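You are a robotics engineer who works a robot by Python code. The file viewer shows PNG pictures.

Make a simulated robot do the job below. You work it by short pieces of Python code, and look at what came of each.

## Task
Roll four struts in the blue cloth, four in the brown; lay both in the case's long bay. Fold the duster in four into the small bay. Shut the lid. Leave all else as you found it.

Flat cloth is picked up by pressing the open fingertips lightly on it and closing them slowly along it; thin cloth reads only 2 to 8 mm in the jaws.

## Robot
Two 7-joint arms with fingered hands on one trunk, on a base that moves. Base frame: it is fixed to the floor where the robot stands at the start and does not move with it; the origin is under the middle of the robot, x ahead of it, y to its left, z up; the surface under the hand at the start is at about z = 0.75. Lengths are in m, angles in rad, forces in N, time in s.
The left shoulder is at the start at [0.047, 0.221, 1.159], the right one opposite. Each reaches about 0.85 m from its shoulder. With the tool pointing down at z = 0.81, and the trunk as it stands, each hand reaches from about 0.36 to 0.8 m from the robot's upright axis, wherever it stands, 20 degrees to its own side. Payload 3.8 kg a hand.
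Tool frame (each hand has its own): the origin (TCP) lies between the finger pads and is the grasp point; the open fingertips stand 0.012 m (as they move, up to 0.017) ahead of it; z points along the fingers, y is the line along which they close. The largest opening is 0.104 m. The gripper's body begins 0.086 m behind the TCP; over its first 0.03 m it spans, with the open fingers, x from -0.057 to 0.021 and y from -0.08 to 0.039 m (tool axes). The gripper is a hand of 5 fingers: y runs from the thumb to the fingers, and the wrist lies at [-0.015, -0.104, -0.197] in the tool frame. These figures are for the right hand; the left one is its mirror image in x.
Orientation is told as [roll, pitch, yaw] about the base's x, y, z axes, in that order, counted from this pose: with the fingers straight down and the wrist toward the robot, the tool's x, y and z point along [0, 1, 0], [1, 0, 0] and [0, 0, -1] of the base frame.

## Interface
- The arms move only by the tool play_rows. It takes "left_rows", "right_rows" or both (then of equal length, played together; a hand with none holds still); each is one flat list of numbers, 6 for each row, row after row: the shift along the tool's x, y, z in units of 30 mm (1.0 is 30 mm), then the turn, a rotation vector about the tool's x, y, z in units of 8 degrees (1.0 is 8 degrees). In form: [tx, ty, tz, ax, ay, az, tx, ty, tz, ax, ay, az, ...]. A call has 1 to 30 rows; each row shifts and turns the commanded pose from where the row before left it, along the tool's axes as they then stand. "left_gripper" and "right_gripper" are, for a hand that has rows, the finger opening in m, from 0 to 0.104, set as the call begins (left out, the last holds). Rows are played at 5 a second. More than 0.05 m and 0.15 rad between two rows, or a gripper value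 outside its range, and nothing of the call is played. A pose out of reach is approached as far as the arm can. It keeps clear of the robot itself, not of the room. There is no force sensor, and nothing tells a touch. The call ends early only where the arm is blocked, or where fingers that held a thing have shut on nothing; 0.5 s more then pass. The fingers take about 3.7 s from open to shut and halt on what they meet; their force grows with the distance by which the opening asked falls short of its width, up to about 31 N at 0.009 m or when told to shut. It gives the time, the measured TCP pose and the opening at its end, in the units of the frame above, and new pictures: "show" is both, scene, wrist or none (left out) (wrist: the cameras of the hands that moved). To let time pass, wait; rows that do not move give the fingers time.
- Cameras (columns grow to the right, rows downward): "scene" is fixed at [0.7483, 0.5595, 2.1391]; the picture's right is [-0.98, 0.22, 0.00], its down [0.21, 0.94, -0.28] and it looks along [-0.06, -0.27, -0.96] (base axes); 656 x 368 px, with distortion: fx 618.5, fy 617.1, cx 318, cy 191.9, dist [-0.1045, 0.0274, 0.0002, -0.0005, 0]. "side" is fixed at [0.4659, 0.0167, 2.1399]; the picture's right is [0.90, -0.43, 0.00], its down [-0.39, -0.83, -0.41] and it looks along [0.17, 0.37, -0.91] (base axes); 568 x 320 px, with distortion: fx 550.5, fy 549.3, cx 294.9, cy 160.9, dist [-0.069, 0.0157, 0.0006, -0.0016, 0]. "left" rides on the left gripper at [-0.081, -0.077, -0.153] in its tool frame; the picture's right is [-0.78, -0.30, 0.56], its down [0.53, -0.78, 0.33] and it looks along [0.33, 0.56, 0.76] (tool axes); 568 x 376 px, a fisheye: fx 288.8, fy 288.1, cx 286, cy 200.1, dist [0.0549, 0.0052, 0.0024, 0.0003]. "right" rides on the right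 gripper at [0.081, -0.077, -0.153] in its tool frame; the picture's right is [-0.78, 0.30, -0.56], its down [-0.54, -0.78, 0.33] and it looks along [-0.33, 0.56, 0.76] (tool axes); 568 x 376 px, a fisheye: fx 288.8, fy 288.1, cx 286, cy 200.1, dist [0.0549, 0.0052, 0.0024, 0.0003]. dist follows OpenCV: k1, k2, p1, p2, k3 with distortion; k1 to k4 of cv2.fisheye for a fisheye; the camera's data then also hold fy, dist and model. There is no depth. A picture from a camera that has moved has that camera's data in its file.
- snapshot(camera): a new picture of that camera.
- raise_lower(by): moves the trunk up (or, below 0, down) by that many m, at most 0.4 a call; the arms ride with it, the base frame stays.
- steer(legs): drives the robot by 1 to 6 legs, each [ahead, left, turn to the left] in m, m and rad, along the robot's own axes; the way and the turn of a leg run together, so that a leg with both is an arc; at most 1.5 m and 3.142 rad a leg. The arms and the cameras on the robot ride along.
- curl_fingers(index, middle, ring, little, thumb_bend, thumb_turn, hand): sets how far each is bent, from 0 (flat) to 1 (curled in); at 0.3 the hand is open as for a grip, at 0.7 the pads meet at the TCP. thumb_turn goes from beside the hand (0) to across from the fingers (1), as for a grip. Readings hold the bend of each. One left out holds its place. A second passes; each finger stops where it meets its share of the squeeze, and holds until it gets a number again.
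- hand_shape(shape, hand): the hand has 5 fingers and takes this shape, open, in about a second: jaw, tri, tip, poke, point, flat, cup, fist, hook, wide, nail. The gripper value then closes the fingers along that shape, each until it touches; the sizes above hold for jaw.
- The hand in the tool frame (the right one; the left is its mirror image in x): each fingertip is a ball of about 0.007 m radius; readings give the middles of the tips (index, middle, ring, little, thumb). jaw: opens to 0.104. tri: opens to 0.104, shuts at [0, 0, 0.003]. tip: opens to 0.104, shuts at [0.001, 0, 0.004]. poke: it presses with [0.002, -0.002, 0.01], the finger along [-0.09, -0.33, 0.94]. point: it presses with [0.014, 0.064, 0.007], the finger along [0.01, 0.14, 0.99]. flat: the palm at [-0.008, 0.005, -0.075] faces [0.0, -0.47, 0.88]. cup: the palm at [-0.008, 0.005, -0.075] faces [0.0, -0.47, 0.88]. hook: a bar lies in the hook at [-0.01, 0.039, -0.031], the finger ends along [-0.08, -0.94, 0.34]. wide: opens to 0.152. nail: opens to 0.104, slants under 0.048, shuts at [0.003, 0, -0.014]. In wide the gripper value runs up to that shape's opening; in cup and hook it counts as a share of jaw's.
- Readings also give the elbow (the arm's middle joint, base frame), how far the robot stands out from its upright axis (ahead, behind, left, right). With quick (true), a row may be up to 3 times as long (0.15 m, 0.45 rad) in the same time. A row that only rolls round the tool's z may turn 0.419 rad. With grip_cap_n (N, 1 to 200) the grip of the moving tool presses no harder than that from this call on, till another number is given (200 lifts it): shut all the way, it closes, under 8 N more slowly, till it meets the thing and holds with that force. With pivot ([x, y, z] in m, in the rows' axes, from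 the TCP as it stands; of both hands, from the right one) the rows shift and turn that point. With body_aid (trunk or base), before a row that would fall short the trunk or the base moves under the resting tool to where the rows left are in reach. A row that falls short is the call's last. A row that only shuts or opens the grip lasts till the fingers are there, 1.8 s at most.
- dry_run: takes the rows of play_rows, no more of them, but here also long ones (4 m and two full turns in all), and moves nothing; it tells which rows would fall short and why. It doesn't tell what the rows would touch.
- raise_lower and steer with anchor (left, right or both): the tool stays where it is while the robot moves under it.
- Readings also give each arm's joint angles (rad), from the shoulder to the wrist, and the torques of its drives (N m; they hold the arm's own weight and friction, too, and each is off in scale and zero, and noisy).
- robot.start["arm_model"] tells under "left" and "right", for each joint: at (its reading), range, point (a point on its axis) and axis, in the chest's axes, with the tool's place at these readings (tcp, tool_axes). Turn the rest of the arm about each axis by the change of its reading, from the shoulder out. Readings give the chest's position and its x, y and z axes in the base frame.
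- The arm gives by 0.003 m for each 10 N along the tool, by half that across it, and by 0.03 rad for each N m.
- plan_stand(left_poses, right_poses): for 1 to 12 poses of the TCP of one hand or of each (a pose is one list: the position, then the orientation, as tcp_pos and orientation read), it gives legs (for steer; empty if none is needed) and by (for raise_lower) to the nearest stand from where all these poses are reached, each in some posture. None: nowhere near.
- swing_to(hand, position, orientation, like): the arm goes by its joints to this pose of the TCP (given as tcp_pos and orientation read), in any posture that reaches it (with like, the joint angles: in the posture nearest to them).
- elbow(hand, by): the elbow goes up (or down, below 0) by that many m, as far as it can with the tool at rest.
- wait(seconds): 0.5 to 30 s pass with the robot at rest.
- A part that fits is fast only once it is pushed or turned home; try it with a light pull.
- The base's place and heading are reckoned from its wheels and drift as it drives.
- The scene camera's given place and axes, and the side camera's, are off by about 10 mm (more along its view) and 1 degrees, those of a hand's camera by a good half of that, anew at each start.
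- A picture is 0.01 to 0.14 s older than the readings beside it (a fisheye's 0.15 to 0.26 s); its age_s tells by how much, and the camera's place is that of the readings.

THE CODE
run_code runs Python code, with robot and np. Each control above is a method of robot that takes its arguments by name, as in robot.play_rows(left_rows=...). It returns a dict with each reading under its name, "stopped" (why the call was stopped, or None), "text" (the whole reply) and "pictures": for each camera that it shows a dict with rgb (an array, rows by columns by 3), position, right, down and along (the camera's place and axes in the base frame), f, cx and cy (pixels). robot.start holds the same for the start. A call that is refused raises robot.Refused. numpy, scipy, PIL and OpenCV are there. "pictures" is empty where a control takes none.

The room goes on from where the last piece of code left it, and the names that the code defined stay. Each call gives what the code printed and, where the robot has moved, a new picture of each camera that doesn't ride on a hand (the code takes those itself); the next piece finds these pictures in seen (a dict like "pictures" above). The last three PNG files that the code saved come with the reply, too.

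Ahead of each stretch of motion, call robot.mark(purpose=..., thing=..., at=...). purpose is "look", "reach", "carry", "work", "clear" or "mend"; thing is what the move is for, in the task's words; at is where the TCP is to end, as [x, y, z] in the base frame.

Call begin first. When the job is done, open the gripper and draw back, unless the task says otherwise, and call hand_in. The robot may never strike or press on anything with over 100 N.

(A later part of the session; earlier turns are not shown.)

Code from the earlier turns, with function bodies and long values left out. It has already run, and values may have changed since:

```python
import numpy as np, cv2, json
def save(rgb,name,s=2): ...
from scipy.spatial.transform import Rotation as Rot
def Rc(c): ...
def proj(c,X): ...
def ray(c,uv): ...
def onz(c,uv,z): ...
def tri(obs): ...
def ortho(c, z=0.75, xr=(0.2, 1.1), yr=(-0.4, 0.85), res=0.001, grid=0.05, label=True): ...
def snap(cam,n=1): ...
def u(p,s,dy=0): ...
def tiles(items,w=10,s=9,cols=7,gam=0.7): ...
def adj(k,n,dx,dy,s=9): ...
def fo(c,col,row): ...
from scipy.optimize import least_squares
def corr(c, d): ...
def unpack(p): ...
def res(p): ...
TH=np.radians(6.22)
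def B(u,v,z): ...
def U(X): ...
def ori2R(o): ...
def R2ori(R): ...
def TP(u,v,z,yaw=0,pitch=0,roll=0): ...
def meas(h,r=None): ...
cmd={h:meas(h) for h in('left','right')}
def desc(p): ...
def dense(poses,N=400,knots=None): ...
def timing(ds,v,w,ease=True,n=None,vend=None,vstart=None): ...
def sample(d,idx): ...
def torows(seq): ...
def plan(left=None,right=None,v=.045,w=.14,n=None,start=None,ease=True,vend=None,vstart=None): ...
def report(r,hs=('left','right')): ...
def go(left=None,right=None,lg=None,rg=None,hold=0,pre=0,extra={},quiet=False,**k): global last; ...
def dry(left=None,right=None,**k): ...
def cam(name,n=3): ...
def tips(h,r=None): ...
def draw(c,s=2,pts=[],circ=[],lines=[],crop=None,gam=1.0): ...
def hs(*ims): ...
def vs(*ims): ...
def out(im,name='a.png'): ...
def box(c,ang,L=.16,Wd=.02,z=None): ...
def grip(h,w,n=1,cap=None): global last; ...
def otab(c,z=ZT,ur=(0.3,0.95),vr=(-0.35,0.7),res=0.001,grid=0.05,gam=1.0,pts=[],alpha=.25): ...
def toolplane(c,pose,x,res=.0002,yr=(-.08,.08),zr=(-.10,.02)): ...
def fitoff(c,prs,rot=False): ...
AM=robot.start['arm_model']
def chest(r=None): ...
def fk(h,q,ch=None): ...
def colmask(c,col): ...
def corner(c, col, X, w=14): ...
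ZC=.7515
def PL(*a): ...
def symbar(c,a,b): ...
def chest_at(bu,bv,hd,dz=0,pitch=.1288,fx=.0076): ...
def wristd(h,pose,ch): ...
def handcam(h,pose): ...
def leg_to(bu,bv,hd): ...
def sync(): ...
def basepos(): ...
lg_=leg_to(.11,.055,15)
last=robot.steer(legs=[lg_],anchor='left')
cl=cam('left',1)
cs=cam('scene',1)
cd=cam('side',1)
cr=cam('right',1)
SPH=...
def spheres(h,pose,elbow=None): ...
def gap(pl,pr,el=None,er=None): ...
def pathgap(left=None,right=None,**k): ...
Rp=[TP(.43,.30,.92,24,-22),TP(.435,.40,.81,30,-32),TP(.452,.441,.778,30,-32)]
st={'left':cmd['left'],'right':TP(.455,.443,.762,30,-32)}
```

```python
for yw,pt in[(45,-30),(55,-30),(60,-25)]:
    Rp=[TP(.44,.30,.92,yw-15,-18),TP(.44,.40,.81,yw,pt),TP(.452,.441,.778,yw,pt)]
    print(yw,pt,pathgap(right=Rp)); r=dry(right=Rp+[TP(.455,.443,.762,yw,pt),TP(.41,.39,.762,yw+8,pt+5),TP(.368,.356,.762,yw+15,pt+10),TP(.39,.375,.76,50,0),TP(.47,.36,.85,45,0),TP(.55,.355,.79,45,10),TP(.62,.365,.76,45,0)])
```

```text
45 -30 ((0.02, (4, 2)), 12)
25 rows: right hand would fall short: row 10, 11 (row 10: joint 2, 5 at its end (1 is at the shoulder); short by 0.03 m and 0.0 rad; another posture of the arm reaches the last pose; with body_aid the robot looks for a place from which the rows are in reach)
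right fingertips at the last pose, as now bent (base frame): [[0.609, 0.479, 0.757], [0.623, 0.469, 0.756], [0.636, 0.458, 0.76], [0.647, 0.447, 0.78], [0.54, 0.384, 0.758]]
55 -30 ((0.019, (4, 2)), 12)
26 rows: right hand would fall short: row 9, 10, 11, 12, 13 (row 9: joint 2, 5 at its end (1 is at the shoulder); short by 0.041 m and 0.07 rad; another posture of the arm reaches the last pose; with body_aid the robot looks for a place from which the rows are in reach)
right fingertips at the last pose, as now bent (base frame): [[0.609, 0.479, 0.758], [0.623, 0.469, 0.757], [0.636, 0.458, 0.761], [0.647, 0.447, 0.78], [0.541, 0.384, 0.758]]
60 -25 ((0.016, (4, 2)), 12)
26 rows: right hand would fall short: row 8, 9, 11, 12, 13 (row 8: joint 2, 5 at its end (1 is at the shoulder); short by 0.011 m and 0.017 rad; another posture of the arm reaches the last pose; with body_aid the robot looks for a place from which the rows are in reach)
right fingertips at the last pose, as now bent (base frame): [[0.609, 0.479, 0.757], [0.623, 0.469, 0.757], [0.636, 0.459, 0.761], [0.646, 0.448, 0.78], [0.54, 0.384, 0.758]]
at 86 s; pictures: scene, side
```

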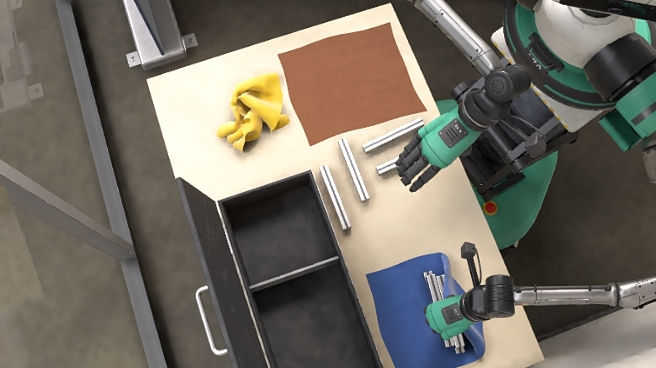

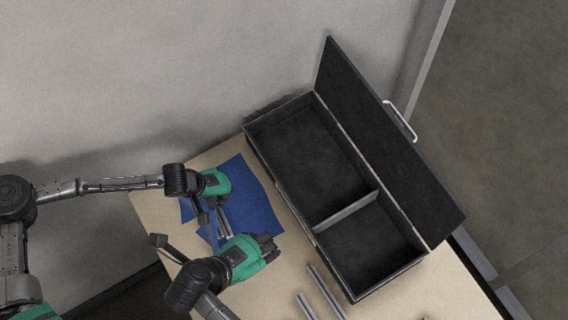

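```python
def iks(h,pose,q0,ch=None,wq=.02):
    rg=np.array(AM[h]['range']); ch=ch or chest()
    def f(q):
        p,R,_=fk(h,q,ch); return np.r_[(p-pose[0])*10,Rot.from_matrix(R@pose[1].T).as_rotvec(),wq*(q-q0)]
    s=least_squares(f,np.clip(q0,rg[:,0]+.02,rg[:,1]-.02),bounds=(rg[:,0]+.01,rg[:,1]-.01),max_nfev=60)
    return s.x,np.linalg.norm(s.fun[:6])
def postures(h,pose,n=24,ch=None):
    rg=np.array(AM[h]['range']); rs=np.random.RandomState(1); o=[]
    for i in range(n):
        q,e=iks(h,pose,rs.uniform(rg[:,0],rg[:,1])*.8,ch,wq=.002)
        if e<.01: o.append((np.minimum(q-rg[:,0],rg[:,1]-q).min(),q,U(fk(h,q,ch)[2][3])))
    for m,q,e in sorted(o,key=lambda a:a[2][2]): print('margin %.2f'%m,np.round(q,2),'elbow',np.round(e,2))
postures('right',TP(.455,.443,.762,45,-30))
print(); postures('right',TP(.39,.375,.76,45,0),12)
```

```text
margin 0.09 [ 0.29 -0.32 -0.99  1.26 -0.84 -0.67  0.9 ] elbow [ 0.24 -0.02  0.9 ]
margin 0.13 [ 0.37 -0.27 -1.07  1.26 -0.79 -0.72  0.98] elbow [ 0.26 -0.02  0.9 ]
margin 0.05 [ 0.24 -0.35 -0.92  1.26 -0.88 -0.62  0.84] elbow [ 0.23 -0.01  0.9 ]
margin 0.03 [ 0.22 -0.37 -0.9   1.26 -0.89 -0.61  0.82] elbow [ 0.22 -0.01  0.9 ]
margin 0.02 [ 0.2  -0.38 -0.88  1.26 -0.9  -0.59  0.8 ] elbow [ 0.22 -0.01  0.9 ]
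margin 0.16 [ 0.44 -0.24 -1.15  1.26  2.4   0.77 -2.08] elbow [ 0.28 -0.03  0.9 ]
margin 0.01 [ 0.19 -0.39 -0.87  1.26 -0.91 -0.58  0.78] elbow [ 0.21 -0.01  0.9 ]
margin 0.01 [ 0.19 -0.39 -0.87  1.26 -0.91 -0.58  0.78] elbow [ 0.21 -0.01  0.9 ]
margin 0.01 [ 0.19 -0.39 -0.87  1.26 -0.91 -0.58  0.78] elbow [ 0.21 -0.01  0.9 ]
margin 0.01 [ 0.19 -0.39 -0.87  1.26 -0.91 -0.58  0.78] elbow [ 0.21 -0.01  0.9 ]
margin 0.01 [ 0.19 -0.39 -0.87  1.26 -0.91 -0.58  0.78] elbow [ 0.21 -0.01  0.9 ]
margin 0.01 [ 0.19 -0.39 -0.87  1.26 -0.91 -0.58  0.78] elbow [ 0.21 -0.01  0.9 ]
margin 0.18 [ 0.48 -0.22 -1.2   1.26 -0.71 -0.8   1.1 ] elbow [ 0.29 -0.03  0.9 ]
margin 0.19 [ 0.5  -0.21 -1.22  1.26 -0.7  -0.81  1.12] elbow [ 0.3  -0.03  0.9 ]
margin 0.20 [ 0.54 -0.2  -1.26  1.26 -0.67 -0.83  1.16] elbow [ 0.31 -0.03  0.91]
margin 0.21 [ 0.58 -0.19 -1.3   1.26 -0.64 -0.85  1.19] elbow [ 0.32 -0.03  0.91]
margin 0.22 [ 0.63 -0.18 -1.36  1.26  2.54  0.88 -1.89] elbow [ 0.33 -0.03  0.91]
margin 0.23 [ 0.69 -0.17 -1.42  1.26 -0.56 -0.91  1.3 ] elbow [ 0.34 -0.03  0.92]
margin 0.08 [ 0.96 -0.17 -1.71  1.26  2.79  1.02 -1.58] elbow [ 0.39 -0.01  0.96]
margin 0.20 [ 1.1  -0.2  -1.87  1.26 -0.24 -1.05  1.7 ] elbow [ 0.41 -0.    0.99]

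margin 0.13 [ 0.34 -0.28 -1.04  1.51 -0.29 -1.31  0.57] elbow [ 0.26 -0.02  0.89]
margin 0.01 [ 0.16 -0.39 -0.91  1.51 -0.46 -1.24  0.39] elbow [ 0.21 -0.01  0.9 ]
margin 0.01 [ 0.16 -0.39 -0.9   1.51 -0.46 -1.24  0.39] elbow [ 0.2  -0.01  0.9 ]
margin 0.01 [ 0.16 -0.39 -0.91  1.51 -0.46 -1.24  0.39] elbow [ 0.2  -0.01  0.9 ]
margin 0.01 [ 0.16 -0.39 -0.91  1.51 -0.46 -1.24  0.39] elbow [ 0.2  -0.01  0.9 ]
margin 0.25 [ 0.64 -0.15 -1.29  1.51 -0.02 -1.35  0.86] elbow [ 0.34 -0.04  0.91]
margin 0.25 [ 0.65 -0.15 -1.3   1.51 -0.02 -1.35  0.87] elbow [ 0.34 -0.04  0.92]
margin 0.09 [ 1.11 -0.11 -1.69  1.51 -2.77  1.28 -1.85] elbow [ 0.43 -0.02  1.  ]
margin 0.26 [ 1.27 -0.14 -1.82  1.51  0.49 -1.22  1.42] elbow [ 0.44 -0.01  1.03]
margin 0.19 [ 1.46 -0.21 -1.99  1.51 -2.5   1.12 -1.55] elbow [0.45 0.01 1.08]
at 86 s; pictures: none, as the robot has not moved
```

```python
q0=np.array(last['right_joint angles'])
for tp in[(.44,.22,.93,40,-15),(.46,.15,.98,35,-20),(.42,.28,.88,45,-25)]:
    pose=TP(*tp); q1,e=iks('right',pose,np.array([1.3,0.1,-1.7,1.7,.3,-1.2,1.3]))
    print(tp,np.round(q1,2),e)
    for t in np.linspace(0,1,9):
        p,R,J=fk('right',q0+(q1-q0)*t); C,r_=spheres('right',(p,R))
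        print('  ',desc((p,R)),'gap',gap(cmd['left'],(p,R),np.array(last['left_elbow']),J[3]),'minz %.2f'%(C[:,2]-r_).min())
```

```text
(0.44, 0.22, 0.93, 40, -15) [ 1.37  0.47 -1.58  2.38  0.35 -1.55  1.43] 0.00019386192139381794
   uvz [0.5007 0.2347 1.0987] yaw 16.1 pitch 0.0 roll -0.2 gap (0.151, (12, 0)) minz 1.08
   uvz [0.3973 0.2929 1.067 ] yaw 15.7 pitch 25.9 roll 27.6 gap (0.101, (12, 2)) minz 1.04
   uvz [0.312  0.3314 1.096 ] yaw 23.0 pitch 59.2 roll 58.3 gap (0.136, (12, 2)) minz 1.05
   uvz [0.2842 0.3567 1.1523] yaw 132.9 pitch 74.9 roll -171.7 gap (0.135, (15, 0)) minz 1.08
   uvz [0.3158 0.3718 1.1885] yaw 160.3 pitch 36.8 roll -122.9 gap (0.138, (15, 0)) minz 1.09
   uvz [0.3776 0.3723 1.1741] yaw 152.4 pitch -2.6 roll -99.9 gap (0.127, (14, 0)) minz 1.04
   uvz [0.4319 0.3502 1.109 ] yaw 124.7 pitch -32.6 roll -67.4 gap (0.086, (10, 0)) minz 1.03
   uvz [0.4541 0.2996 1.0169] yaw 76.3 pitch -35.6 roll -22.1 gap (0.058, (12, 0)) minz 1.00
   uvz [0.44 0.22 0.93] yaw 40.0 pitch -15.0 roll -0.0 gap (0.117, (12, 2)) minz 0.92
(0.46, 0.15, 0.98, 35, -20) [ 1.43  0.6  -1.42  2.5   0.55 -1.73  1.4 ] 0.1622728317871322
   uvz [0.5007 0.2347 1.0987] yaw 16.1 pitch 0.0 roll -0.2 gap (0.151, (12, 0)) minz 1.08
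   uvz [0.3898 0.293  1.0791] yaw 17.5 pitch 26.4 roll 29.9 gap (0.11, (12, 2)) minz 1.05
   uvz [0.3025 0.3275 1.1265] yaw 30.9 pitch 59.3 roll 66.8 gap (0.152, (14, 2)) minz 1.08
   uvz [0.2822 0.3455 1.2003] yaw 128.0 pitch 68.9 roll -175.8 gap (0.163, (15, 2)) minz 1.12
   uvz [0.3277 0.3516 1.2461] yaw 154.1 pitch 31.5 roll -127.9 gap (0.183, (15, 2)) minz 1.13
   uvz [0.4022 0.3424 1.2315] yaw 146.7 pitch -7.8 roll -102.5 gap (0.181, (10, 0)) minz 1.08
   uvz [0.4624 0.31   1.1606] yaw 116.4 pitch -36.1 roll -66.6 gap (0.144, (10, 0)) minz 1.08
   uvz [0.4831 0.2481 1.0641] yaw 67.2 pitch -34.9 roll -21.2 gap (0.12, (12, 0)) minz 1.05
   uvz [0.464  0.157  0.9797] yaw 33.1 pitch -13.3 roll -3.6 gap (0.18, (12, 2)) minz 0.97
(0.42, 0.28, 0.88, 45, -25) [ 1.26  0.31 -1.76  2.21 -0.04 -1.44  1.5 ] 0.0003521231186403477
   uvz [0.5007 0.2347 1.0987] yaw 16.1 pitch 0.0 roll -0.2 gap (0.151, (12, 0)) minz 1.08
   uvz [0.4095 0.2962 1.054 ] yaw 13.7 pitch 24.4 roll 25.9 gap (0.089, (12, 2)) minz 1.03
   uvz [0.3294 0.3401 1.0617] yaw 15.7 pitch 56.8 roll 51.4 gap (0.105, (12, 2)) minz 1.02
   uvz [0.2947 0.3715 1.0963] yaw 127.7 pitch 81.1 roll -176.6 gap (0.105, (15, 0)) minz 1.04
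   uvz [0.3104 0.3923 1.1197] yaw 164.2 pitch 43.6 roll -119.7 gap (0.088, (15, 0)) minz 1.04
   uvz [0.3556 0.3989 1.1052] yaw 156.7 pitch 4.5 roll -99.6 gap (0.07, (14, 0)) minz 0.98
   uvz [0.4011 0.3851 1.0489] yaw 133.4 pitch -28.1 roll -72.8 gap (0.048, (10, 0)) minz 0.96
   uvz [0.4251 0.346  0.9659] yaw 87.4 pitch -39.6 roll -30.0 gap (0.021, (12, 1)) minz 0.95
   uvz [0.42 0.28 0.88] yaw 45.0 pitch -25.0 roll -0.0 gap (0.085, (12, 2)) minz 0.87
at 86 s; pictures: none, as the robot has not moved
```

```python
pose=TP(.47,.19,.96,40,-12); q1,e=iks('right',pose,np.array([1.3,0.3,-1.6,2.2,.35,-1.4,1.35])); print(q1,e)
print([gap(cmd['left'],fk('right',q0+(q1-q0)*t)[:2],np.array(last['left_elbow']))[0] for t in np.linspace(0,1,11)])
robot.mark(purpose='reach',thing='right corner of the blue cloth',at=B(.455,.443,.762).tolist())
last=robot.swing_to(hand='right',position=[float(x) for x in pose[0]],orientation=[float(x) for x in R2ori(pose[1])],like=[float(x) for x in q1])
cmd['right']=pose; report(last)
Rp=[TP(.44,.37,.83,45,-28),TP(.450,.439,.778,45,-30)]
print(pathgap(right=Rp)); r=dry(right=Rp+[TP(.455,.443,.762,45,-30),TP(.41,.39,.762,53,-25),TP(.368,.356,.762,60,-20),TP(.39,.375,.76,45,0),TP(.47,.36,.85,45,0),TP(.55,.355,.79,45,10),TP(.62,.365,.76,45,0)])
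```

```text
[ 1.3958  0.6138 -1.4338  2.4098  0.5457 -1.5037  1.3034] 0.0001692248187172143
[0.151, 0.113, 0.124, 0.151, 0.159, 0.169, 0.168, 0.135, 0.108, 0.098, 0.144]
t=90.7 stopped=None
  left uvz [0.5281 0.4693 0.8194] yaw 0.8 pitch 12.0 roll 0.1 | err(mm) [ 0.   0.4 -0.2] w 0.0 elbow [0.161 0.565 1.125] q [1.492, 1.155, -1.672, 1.766, 1.23, -0.902, 0.461]
  right uvz [0.4701 0.1905 0.9597] yaw 40.1 pitch -11.9 roll -0.2 | err(mm) [ 0.1  0.5 -0.3] w 0.1038 elbow [ 0.489 -0.214  1.074] q [1.346, 0.606, -1.393, 2.41, 0.529, -1.527, 1.267]
((0.023, (4, 2)), 10)
23 rows: every row is in reach
right fingertips at the last pose, as now bent (base frame): [[0.608, 0.479, 0.757], [0.622, 0.469, 0.756], [0.636, 0.459, 0.76], [0.646, 0.448, 0.779], [0.54, 0.384, 0.758]]
at 91 s; pictures: scene, side
```

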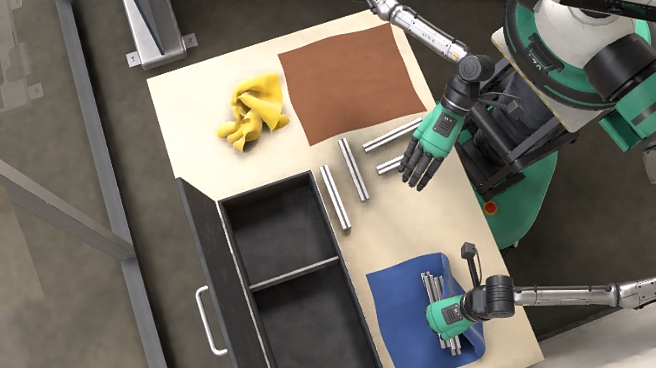

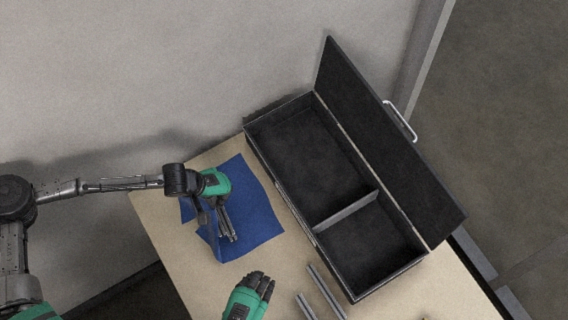

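```python
Rp=[TP(.43,.36,.83,28,-25),TP(.440,.442,.778,22,-28)]
r=dry(right=Rp+[TP(.452,.447,.762,22,-28),TP(.41,.39,.762,40,-25),TP(.368,.356,.762,55,-20)]); print(pathgap(right=Rp))
if r.get('every row is in reach') is not None or 'every row' in r['text']:
    go(right=Rp,rg=0.0,n=17,extra={'grip_cap_n':20})
    print(last['right_fingertips'],last['right_joint torques']); print(U(tips('right')))
    cl=cam('left',1);cr=cam('right',1)
    out(hs(draw(cl,1.6,gam=.8,circ=tips('right')),draw(cr,1.6,circ=tips('right'))))
    out(hs(otab(cl,ZC,(.38,.58),(.30,.62),.0004,.02),otab(cr,ZC,(.38,.58),(.30,.62),.0004,.02,pts=U(tips('right')))),'b.png')
```

```text
14 rows: right hand would fall short: row 8, 9 (row 8: the arm would meet the robot's body; short by 0.011 m and 0.017 rad; another posture of the arm reaches the last pose; with body_aid the robot looks for a place from which the rows are in reach)
right fingertips at the last pose, as now bent (base frame): [[0.349, 0.445, 0.779], [0.364, 0.438, 0.778], [0.379, 0.43, 0.782], [0.388, 0.414, 0.799], [0.301, 0.346, 0.74]]
((0.03, (4, 2)), 10)
at 91 s; pictures: scene, side
```

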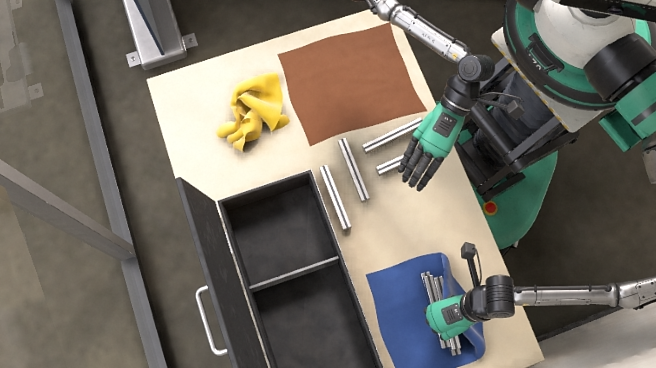

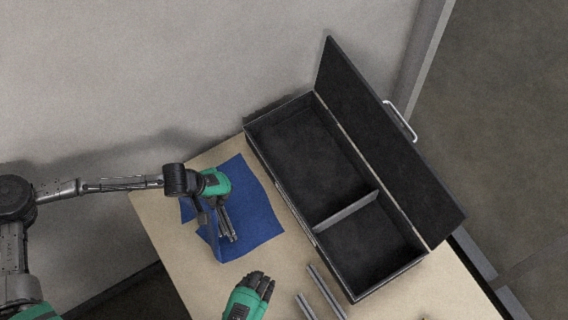

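```python
last=robot.hand_shape(shape='poke',hand='right'); print(last['right_fingertips'])
Rp=[TP(.44,.37,.83,45,-26),TP(.446,.441,.778,45,-28)]
go(right=Rp)
print(last['right_fingertips'],last['right_joint torques']); print(U(tips('right')))
cl=cam('left',1);cr=cam('right',1)
out(hs(draw(cl,1.6,gam=.8,circ=tips('right')),draw(cr,1.6,circ=tips('right'))))
out(hs(otab(cl,ZC,(.38,.58),(.30,.62),.0004,.02),otab(cr,ZC,(.38,.58),(.30,.62),.0004,.02,pts=U(tips('right')))),'b.png')
```

```text
[[0.0009, 0.0049, 0.0037], [-0.0091, -0.0044, -0.0439], [-0.0244, -0.0068, -0.0524], [-0.0385, -0.0088, -0.055], [0.0099, 0.001, -0.0407]]
rows 10 t=94.9 stopped=None
  right uvz [0.446  0.4413 0.7775] yaw 44.9 pitch -27.9 roll -0.0 | err(mm) [ 0.   0.3 -0.5] w 0.0 elbow [ 0.392 -0.018  0.961] q [0.937, -0.154, -1.655, 1.335, -0.309, -1.061, 1.454]
[[0.0029, 0.001, 0.0037], [-0.0101, -0.0041, -0.0471], [-0.0248, -0.0074, -0.0552], [-0.0372, -0.0079, -0.0623], [0.0064, -0.0034, -0.0414]] [9.86, -6.65, 5.32, 5.56, -1.15, 0.22, 0.36]
[[0.4458 0.4452 0.7747]
 [0.435  0.416  0.8172]
 [0.4406 0.4008 0.8228]
 [0.4467 0.3894 0.8289]
 [0.4257 0.43   0.8125]]
at 95 s; pictures: scene, side, a.png, b.png
```

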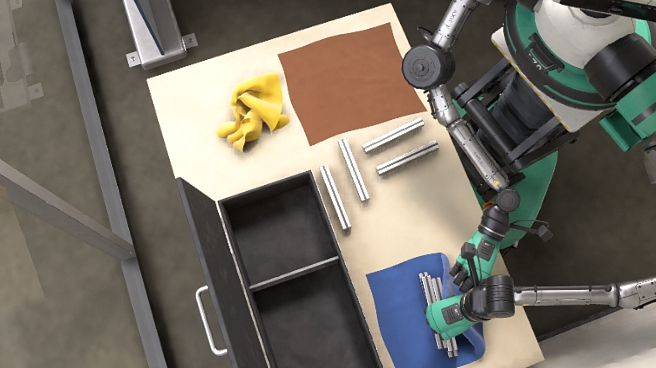

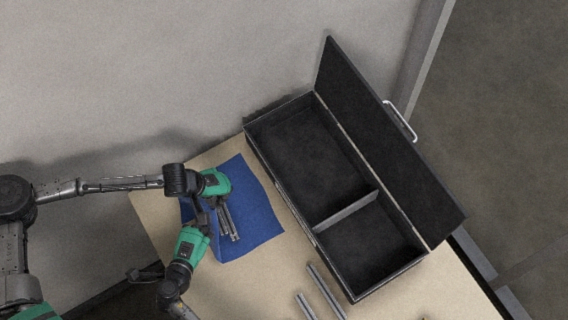

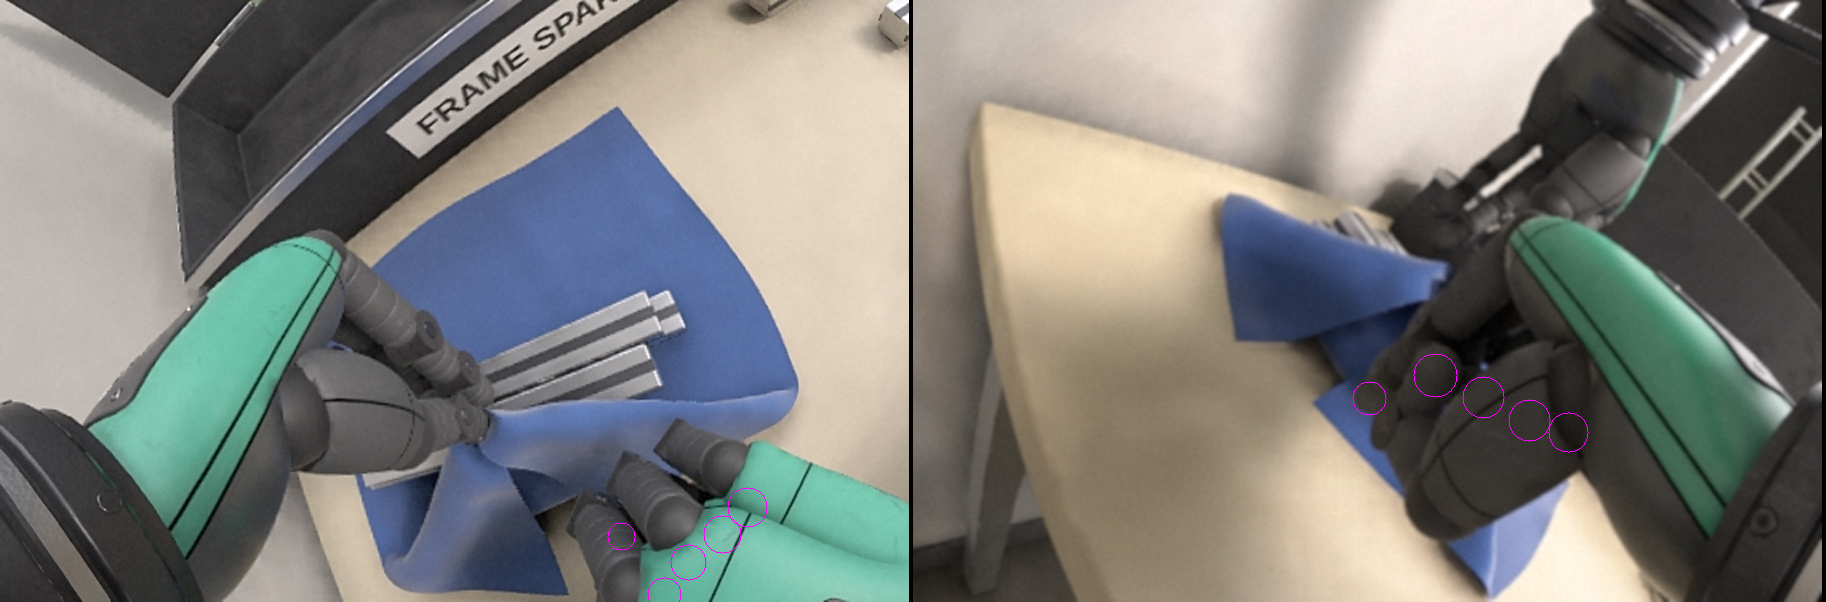

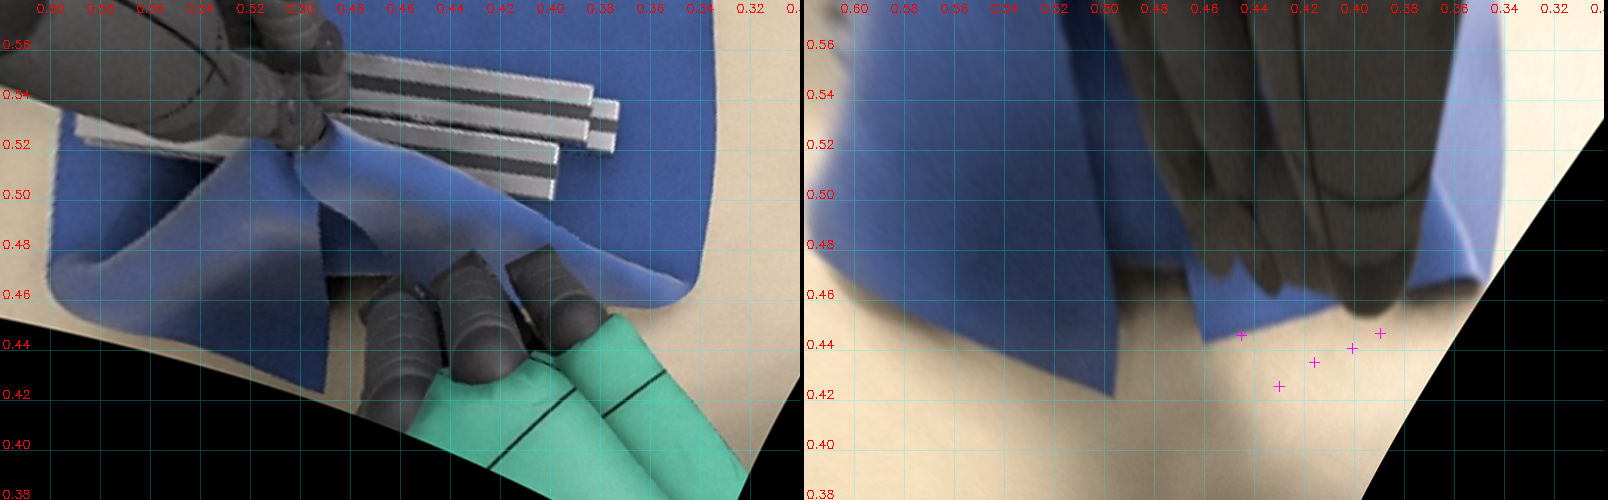

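```python
go(right=[TP(.455,.446,.759,45,-28)],v=.01)
print(last['right_fingertips'][0],last['right_joint torques']); print(U(tips('right'))[0])
cr=cam('right',1)
out(draw(cr,2,circ=tips('right')))
```

```text
rows 3 t=95.9 stopped=None
  right uvz [0.4546 0.446  0.7594] yaw 45.0 pitch -28.1 roll 0.0 | err(mm) [-0.4 -0.   0.4] w 0.0 elbow [ 0.377 -0.015  0.951] q [0.874, -0.176, -1.609, 1.241, -0.377, -0.984, 1.443]
[0.0018, 0.0005, 0.0031] [8.85, -6.48, 4.07, 5.27, -0.74, 0.01, 0.33]
[0.4547 0.4486 0.7569]
at 96 s; pictures: scene, side, a.png
```

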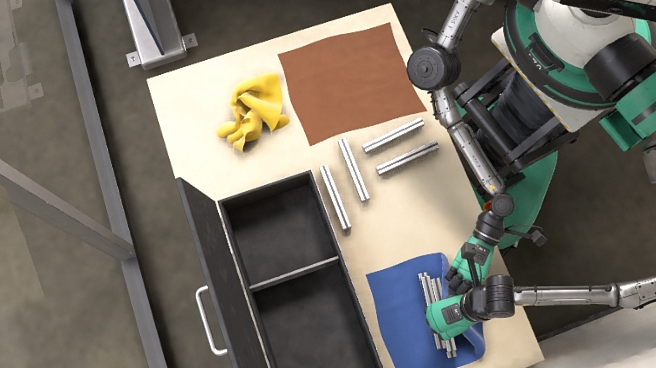

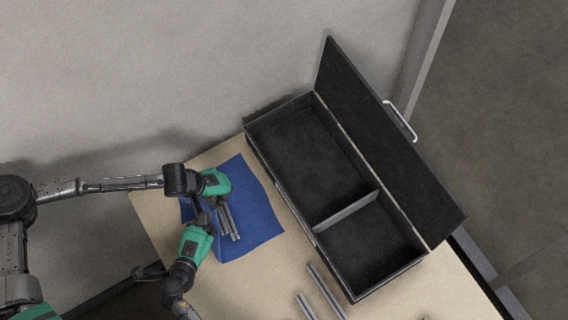

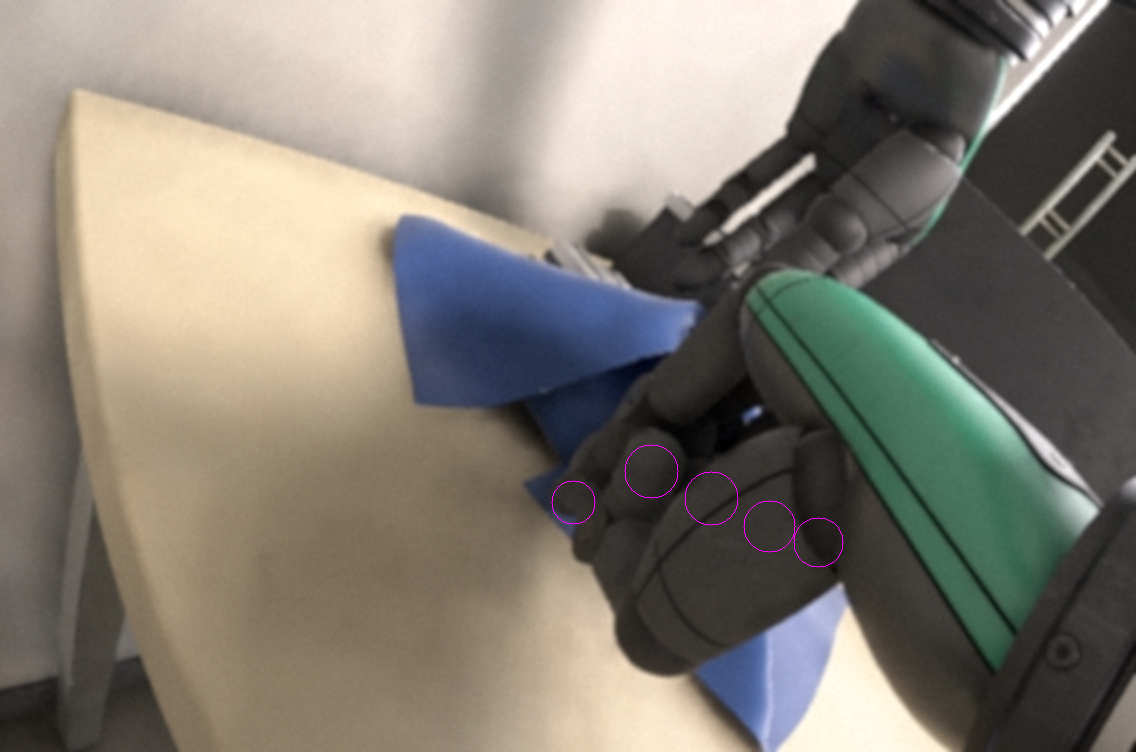

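```python
robot.mark(purpose='mend',thing='spread the near flap of the blue cloth flat',at=B(.368,.354,.758).tolist())
Lp=[TP(.478,.467,.835,0,6),TP(.425,.465,.818,0,0),TP(.376,.464,.776,0,0)]
Rp=[TP(.425,.408,.758,52,-26),TP(.39,.372,.758,60,-22),TP(.367,.354,.758,65,-18)]
print(pathgap(left=Lp,right=Rp)); r=dry(left=Lp,right=Rp)
if 'every row' in r['text']:
    go(left=Lp,right=Rp,v=.022)
    print(last['right_joint torques'])
    cl=cam('left',1);cr=cam('right',1);cs=cam('scene',1);cd=cam('side',1)
    out(hs(draw(cl,1.6,gam=.8),draw(cr,1.6)))
    out(hs(otab(cs,.7545,(.32,.68),(.28,.64),.0005,.02),otab(cd,.7545,(.32,.68),(.28,.64),.0005,.02,gam=.7)),'b.png')
```

```text
((0.027, (4, 6)), 0)
7 rows: every row is in reach
left fingertips at the last pose, as now bent (base frame): [[0.328, 0.496, 0.771], [0.325, 0.513, 0.771], [0.32, 0.53, 0.775], [0.32, 0.544, 0.788], [0.317, 0.502, 0.772]]
right fingertips at the last pose, as now bent (base frame): [[0.325, 0.394, 0.755], [0.329, 0.371, 0.801], [0.342, 0.361, 0.808], [0.353, 0.354, 0.814], [0.316, 0.379, 0.796]]
rows 9 t=98.7 stopped=None
  left uvz [0.3762 0.4645 0.7755] yaw 0.1 pitch 0.2 roll 0.1 | err(mm) [ 0.2  0.5 -0.5] w 0.0 elbow [0.009 0.561 1.153] q [1.274, 1.681, -1.822, 2.244, 0.614, -0.485, 0.806]
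  right uvz [0.3671 0.3547 0.7607] yaw 64.9 pitch -18.3 roll 0.1 | err(mm) [0.1 0.7 2.7] w 0.0 elbow [ 0.415 -0.109  0.946] q [0.899, 0.169, -1.669, 1.794, -0.077, -0.956, 1.11]
[6.57, -2.54, 2.71, 3.97, 0.12, -0.14, 0.26]
at 99 s; pictures: scene, side, a.png, b.png
```

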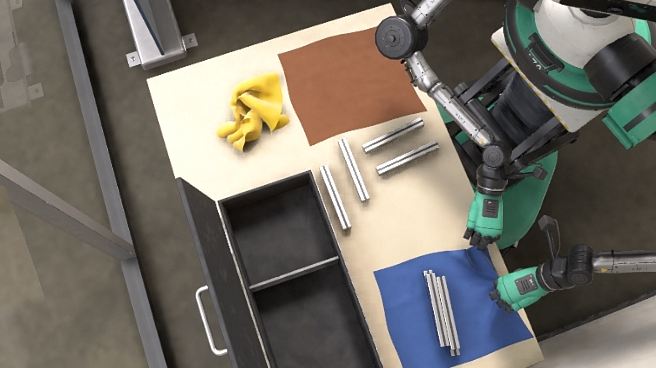

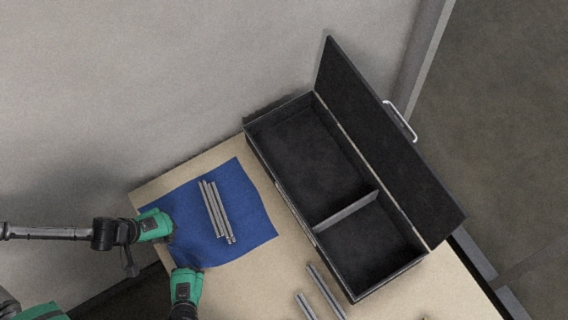

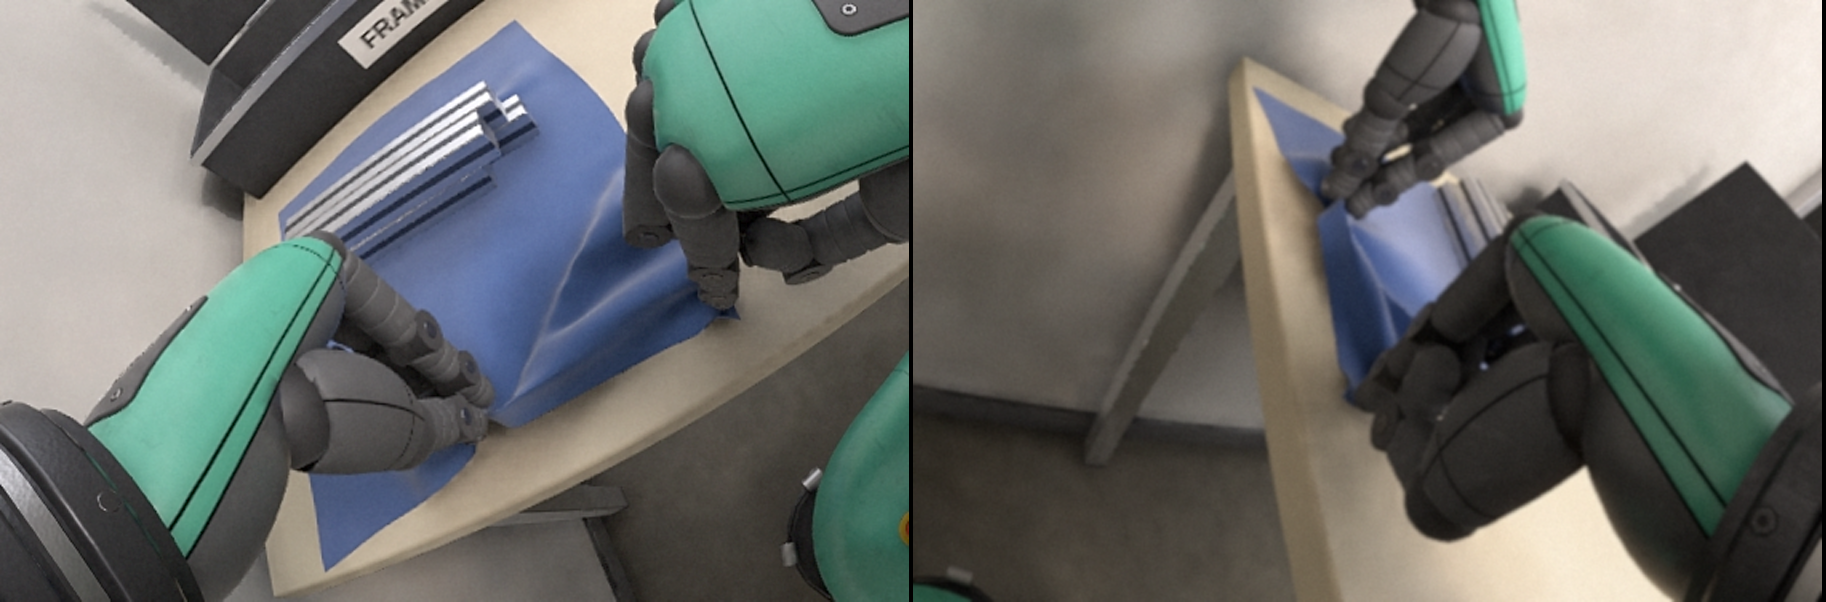

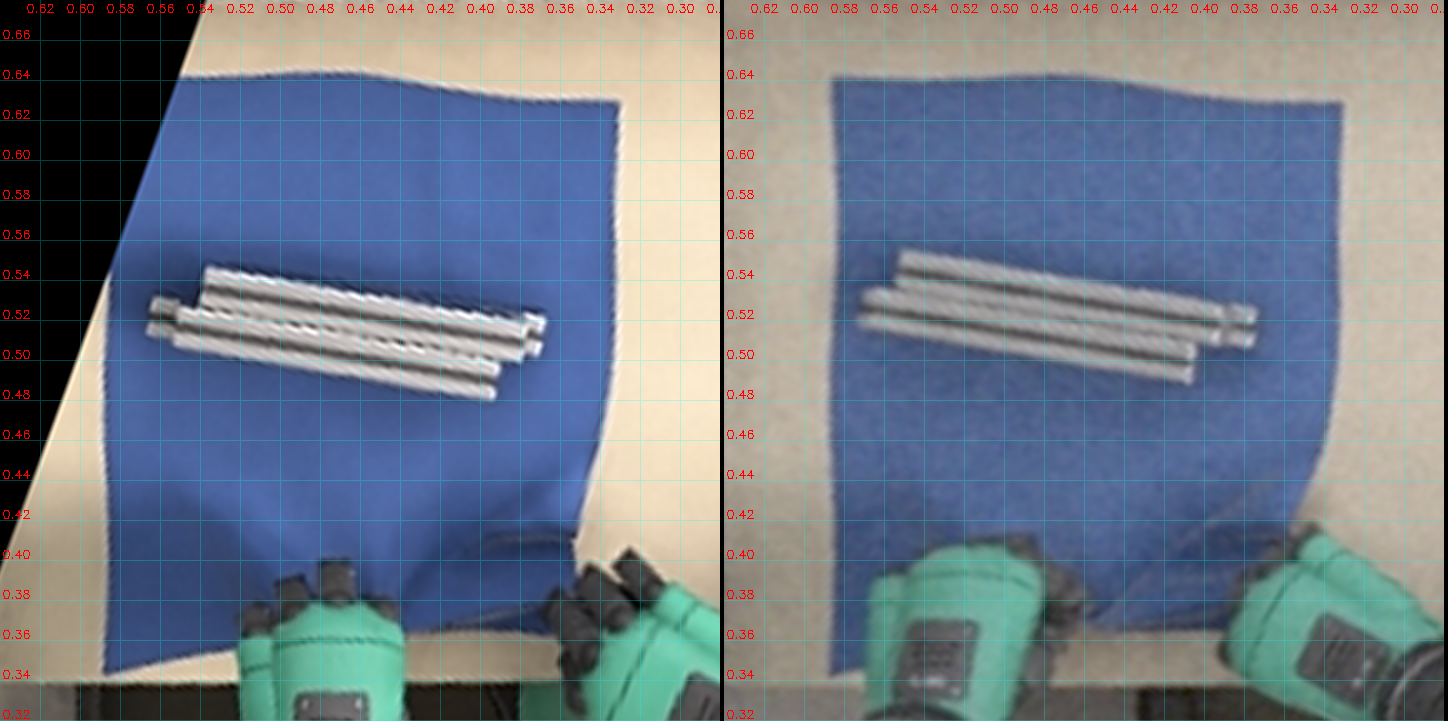

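```python
go(left=[TP(.366,.464,.772,0,0)],right=[TP(.351,.344,.7595,65,-18)],lg=.062,n=5,ease=False)
robot.mark(purpose='mend',thing='square the stack of struts on the blue cloth',at=B(.523,.463,.777).tolist())
Lp=[TP(.38,.464,.805,0,0),TP(.46,.464,.835,-5,0),TP(.523,.463,.822,-10,0)]
Rp=[TP(.355,.34,.785,62,-15),TP(.43,.31,.83,52,-8),TP(.52,.29,.84,45,0)]
print(pathgap(left=Lp,right=Rp))
go(left=Lp,right=Rp,v=.04)
last=robot.hand_shape(shape='jaw',hand='right')
cl=cam('left',1);cr=cam('right',1);cs=cam('scene',1);cd=cam('side',1)
out(hs(draw(cl,1.6,gam=.8),draw(cr,1.6)))
out(vs(hs(otab(cl,.793,(.46,.58),(.33,.60),.0003,.02,pts=U(tips('left'))),otab(cs,.793,(.46,.58),(.33,.60),.0003,.02)),hs(otab(cs,.7545,(.32,.68),(.28,.64),.0005,.02),otab(cd,.7545,(.32,.68),(.28,.64),.0005,.02,gam=.7))),'b.png')
```

```text
rows 5 t=100.2 stopped=None
  left uvz [0.3662 0.4644 0.7715] yaw -0.0 pitch 0.2 roll 0.1 | err(mm) [ 0.2  0.4 -0.5] w 0.0627 elbow [0.004 0.56  1.156] q [1.262, 1.703, -1.838, 2.257, 0.571, -0.464, 0.829]
  right uvz [0.3514 0.3447 0.7612] yaw 64.9 pitch -18.2 roll 0.0 | err(mm) [0.4 0.7 1.7] w 0.0 elbow [ 0.411 -0.115  0.941] q [0.873, 0.187, -1.682, 1.847, -0.112, -0.997, 1.115]
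((0.056, (12, 12)), 8)
rows 9 t=102.5 stopped=None
  left uvz [0.5236 0.4638 0.8218] yaw -9.8 pitch 0.1 roll -0.0 | err(mm) [ 0.6  0.8 -0.2] w 0.0627 elbow [0.122 0.571 1.126] q [1.426, 1.292, -1.662, 1.873, 1.216, -0.627, 0.272]
  right uvz [0.5196 0.2898 0.8398] yaw 44.9 pitch 0.1 roll 0.3 | err(mm) [-0.4 -0.2 -0.2] w 0.0 elbow [ 0.461 -0.122  0.998] q [1.093, 0.255, -1.323, 1.763, 0.51, -1.319, 0.901]
at 104 s; pictures: scene, side, a.png, b.png
```

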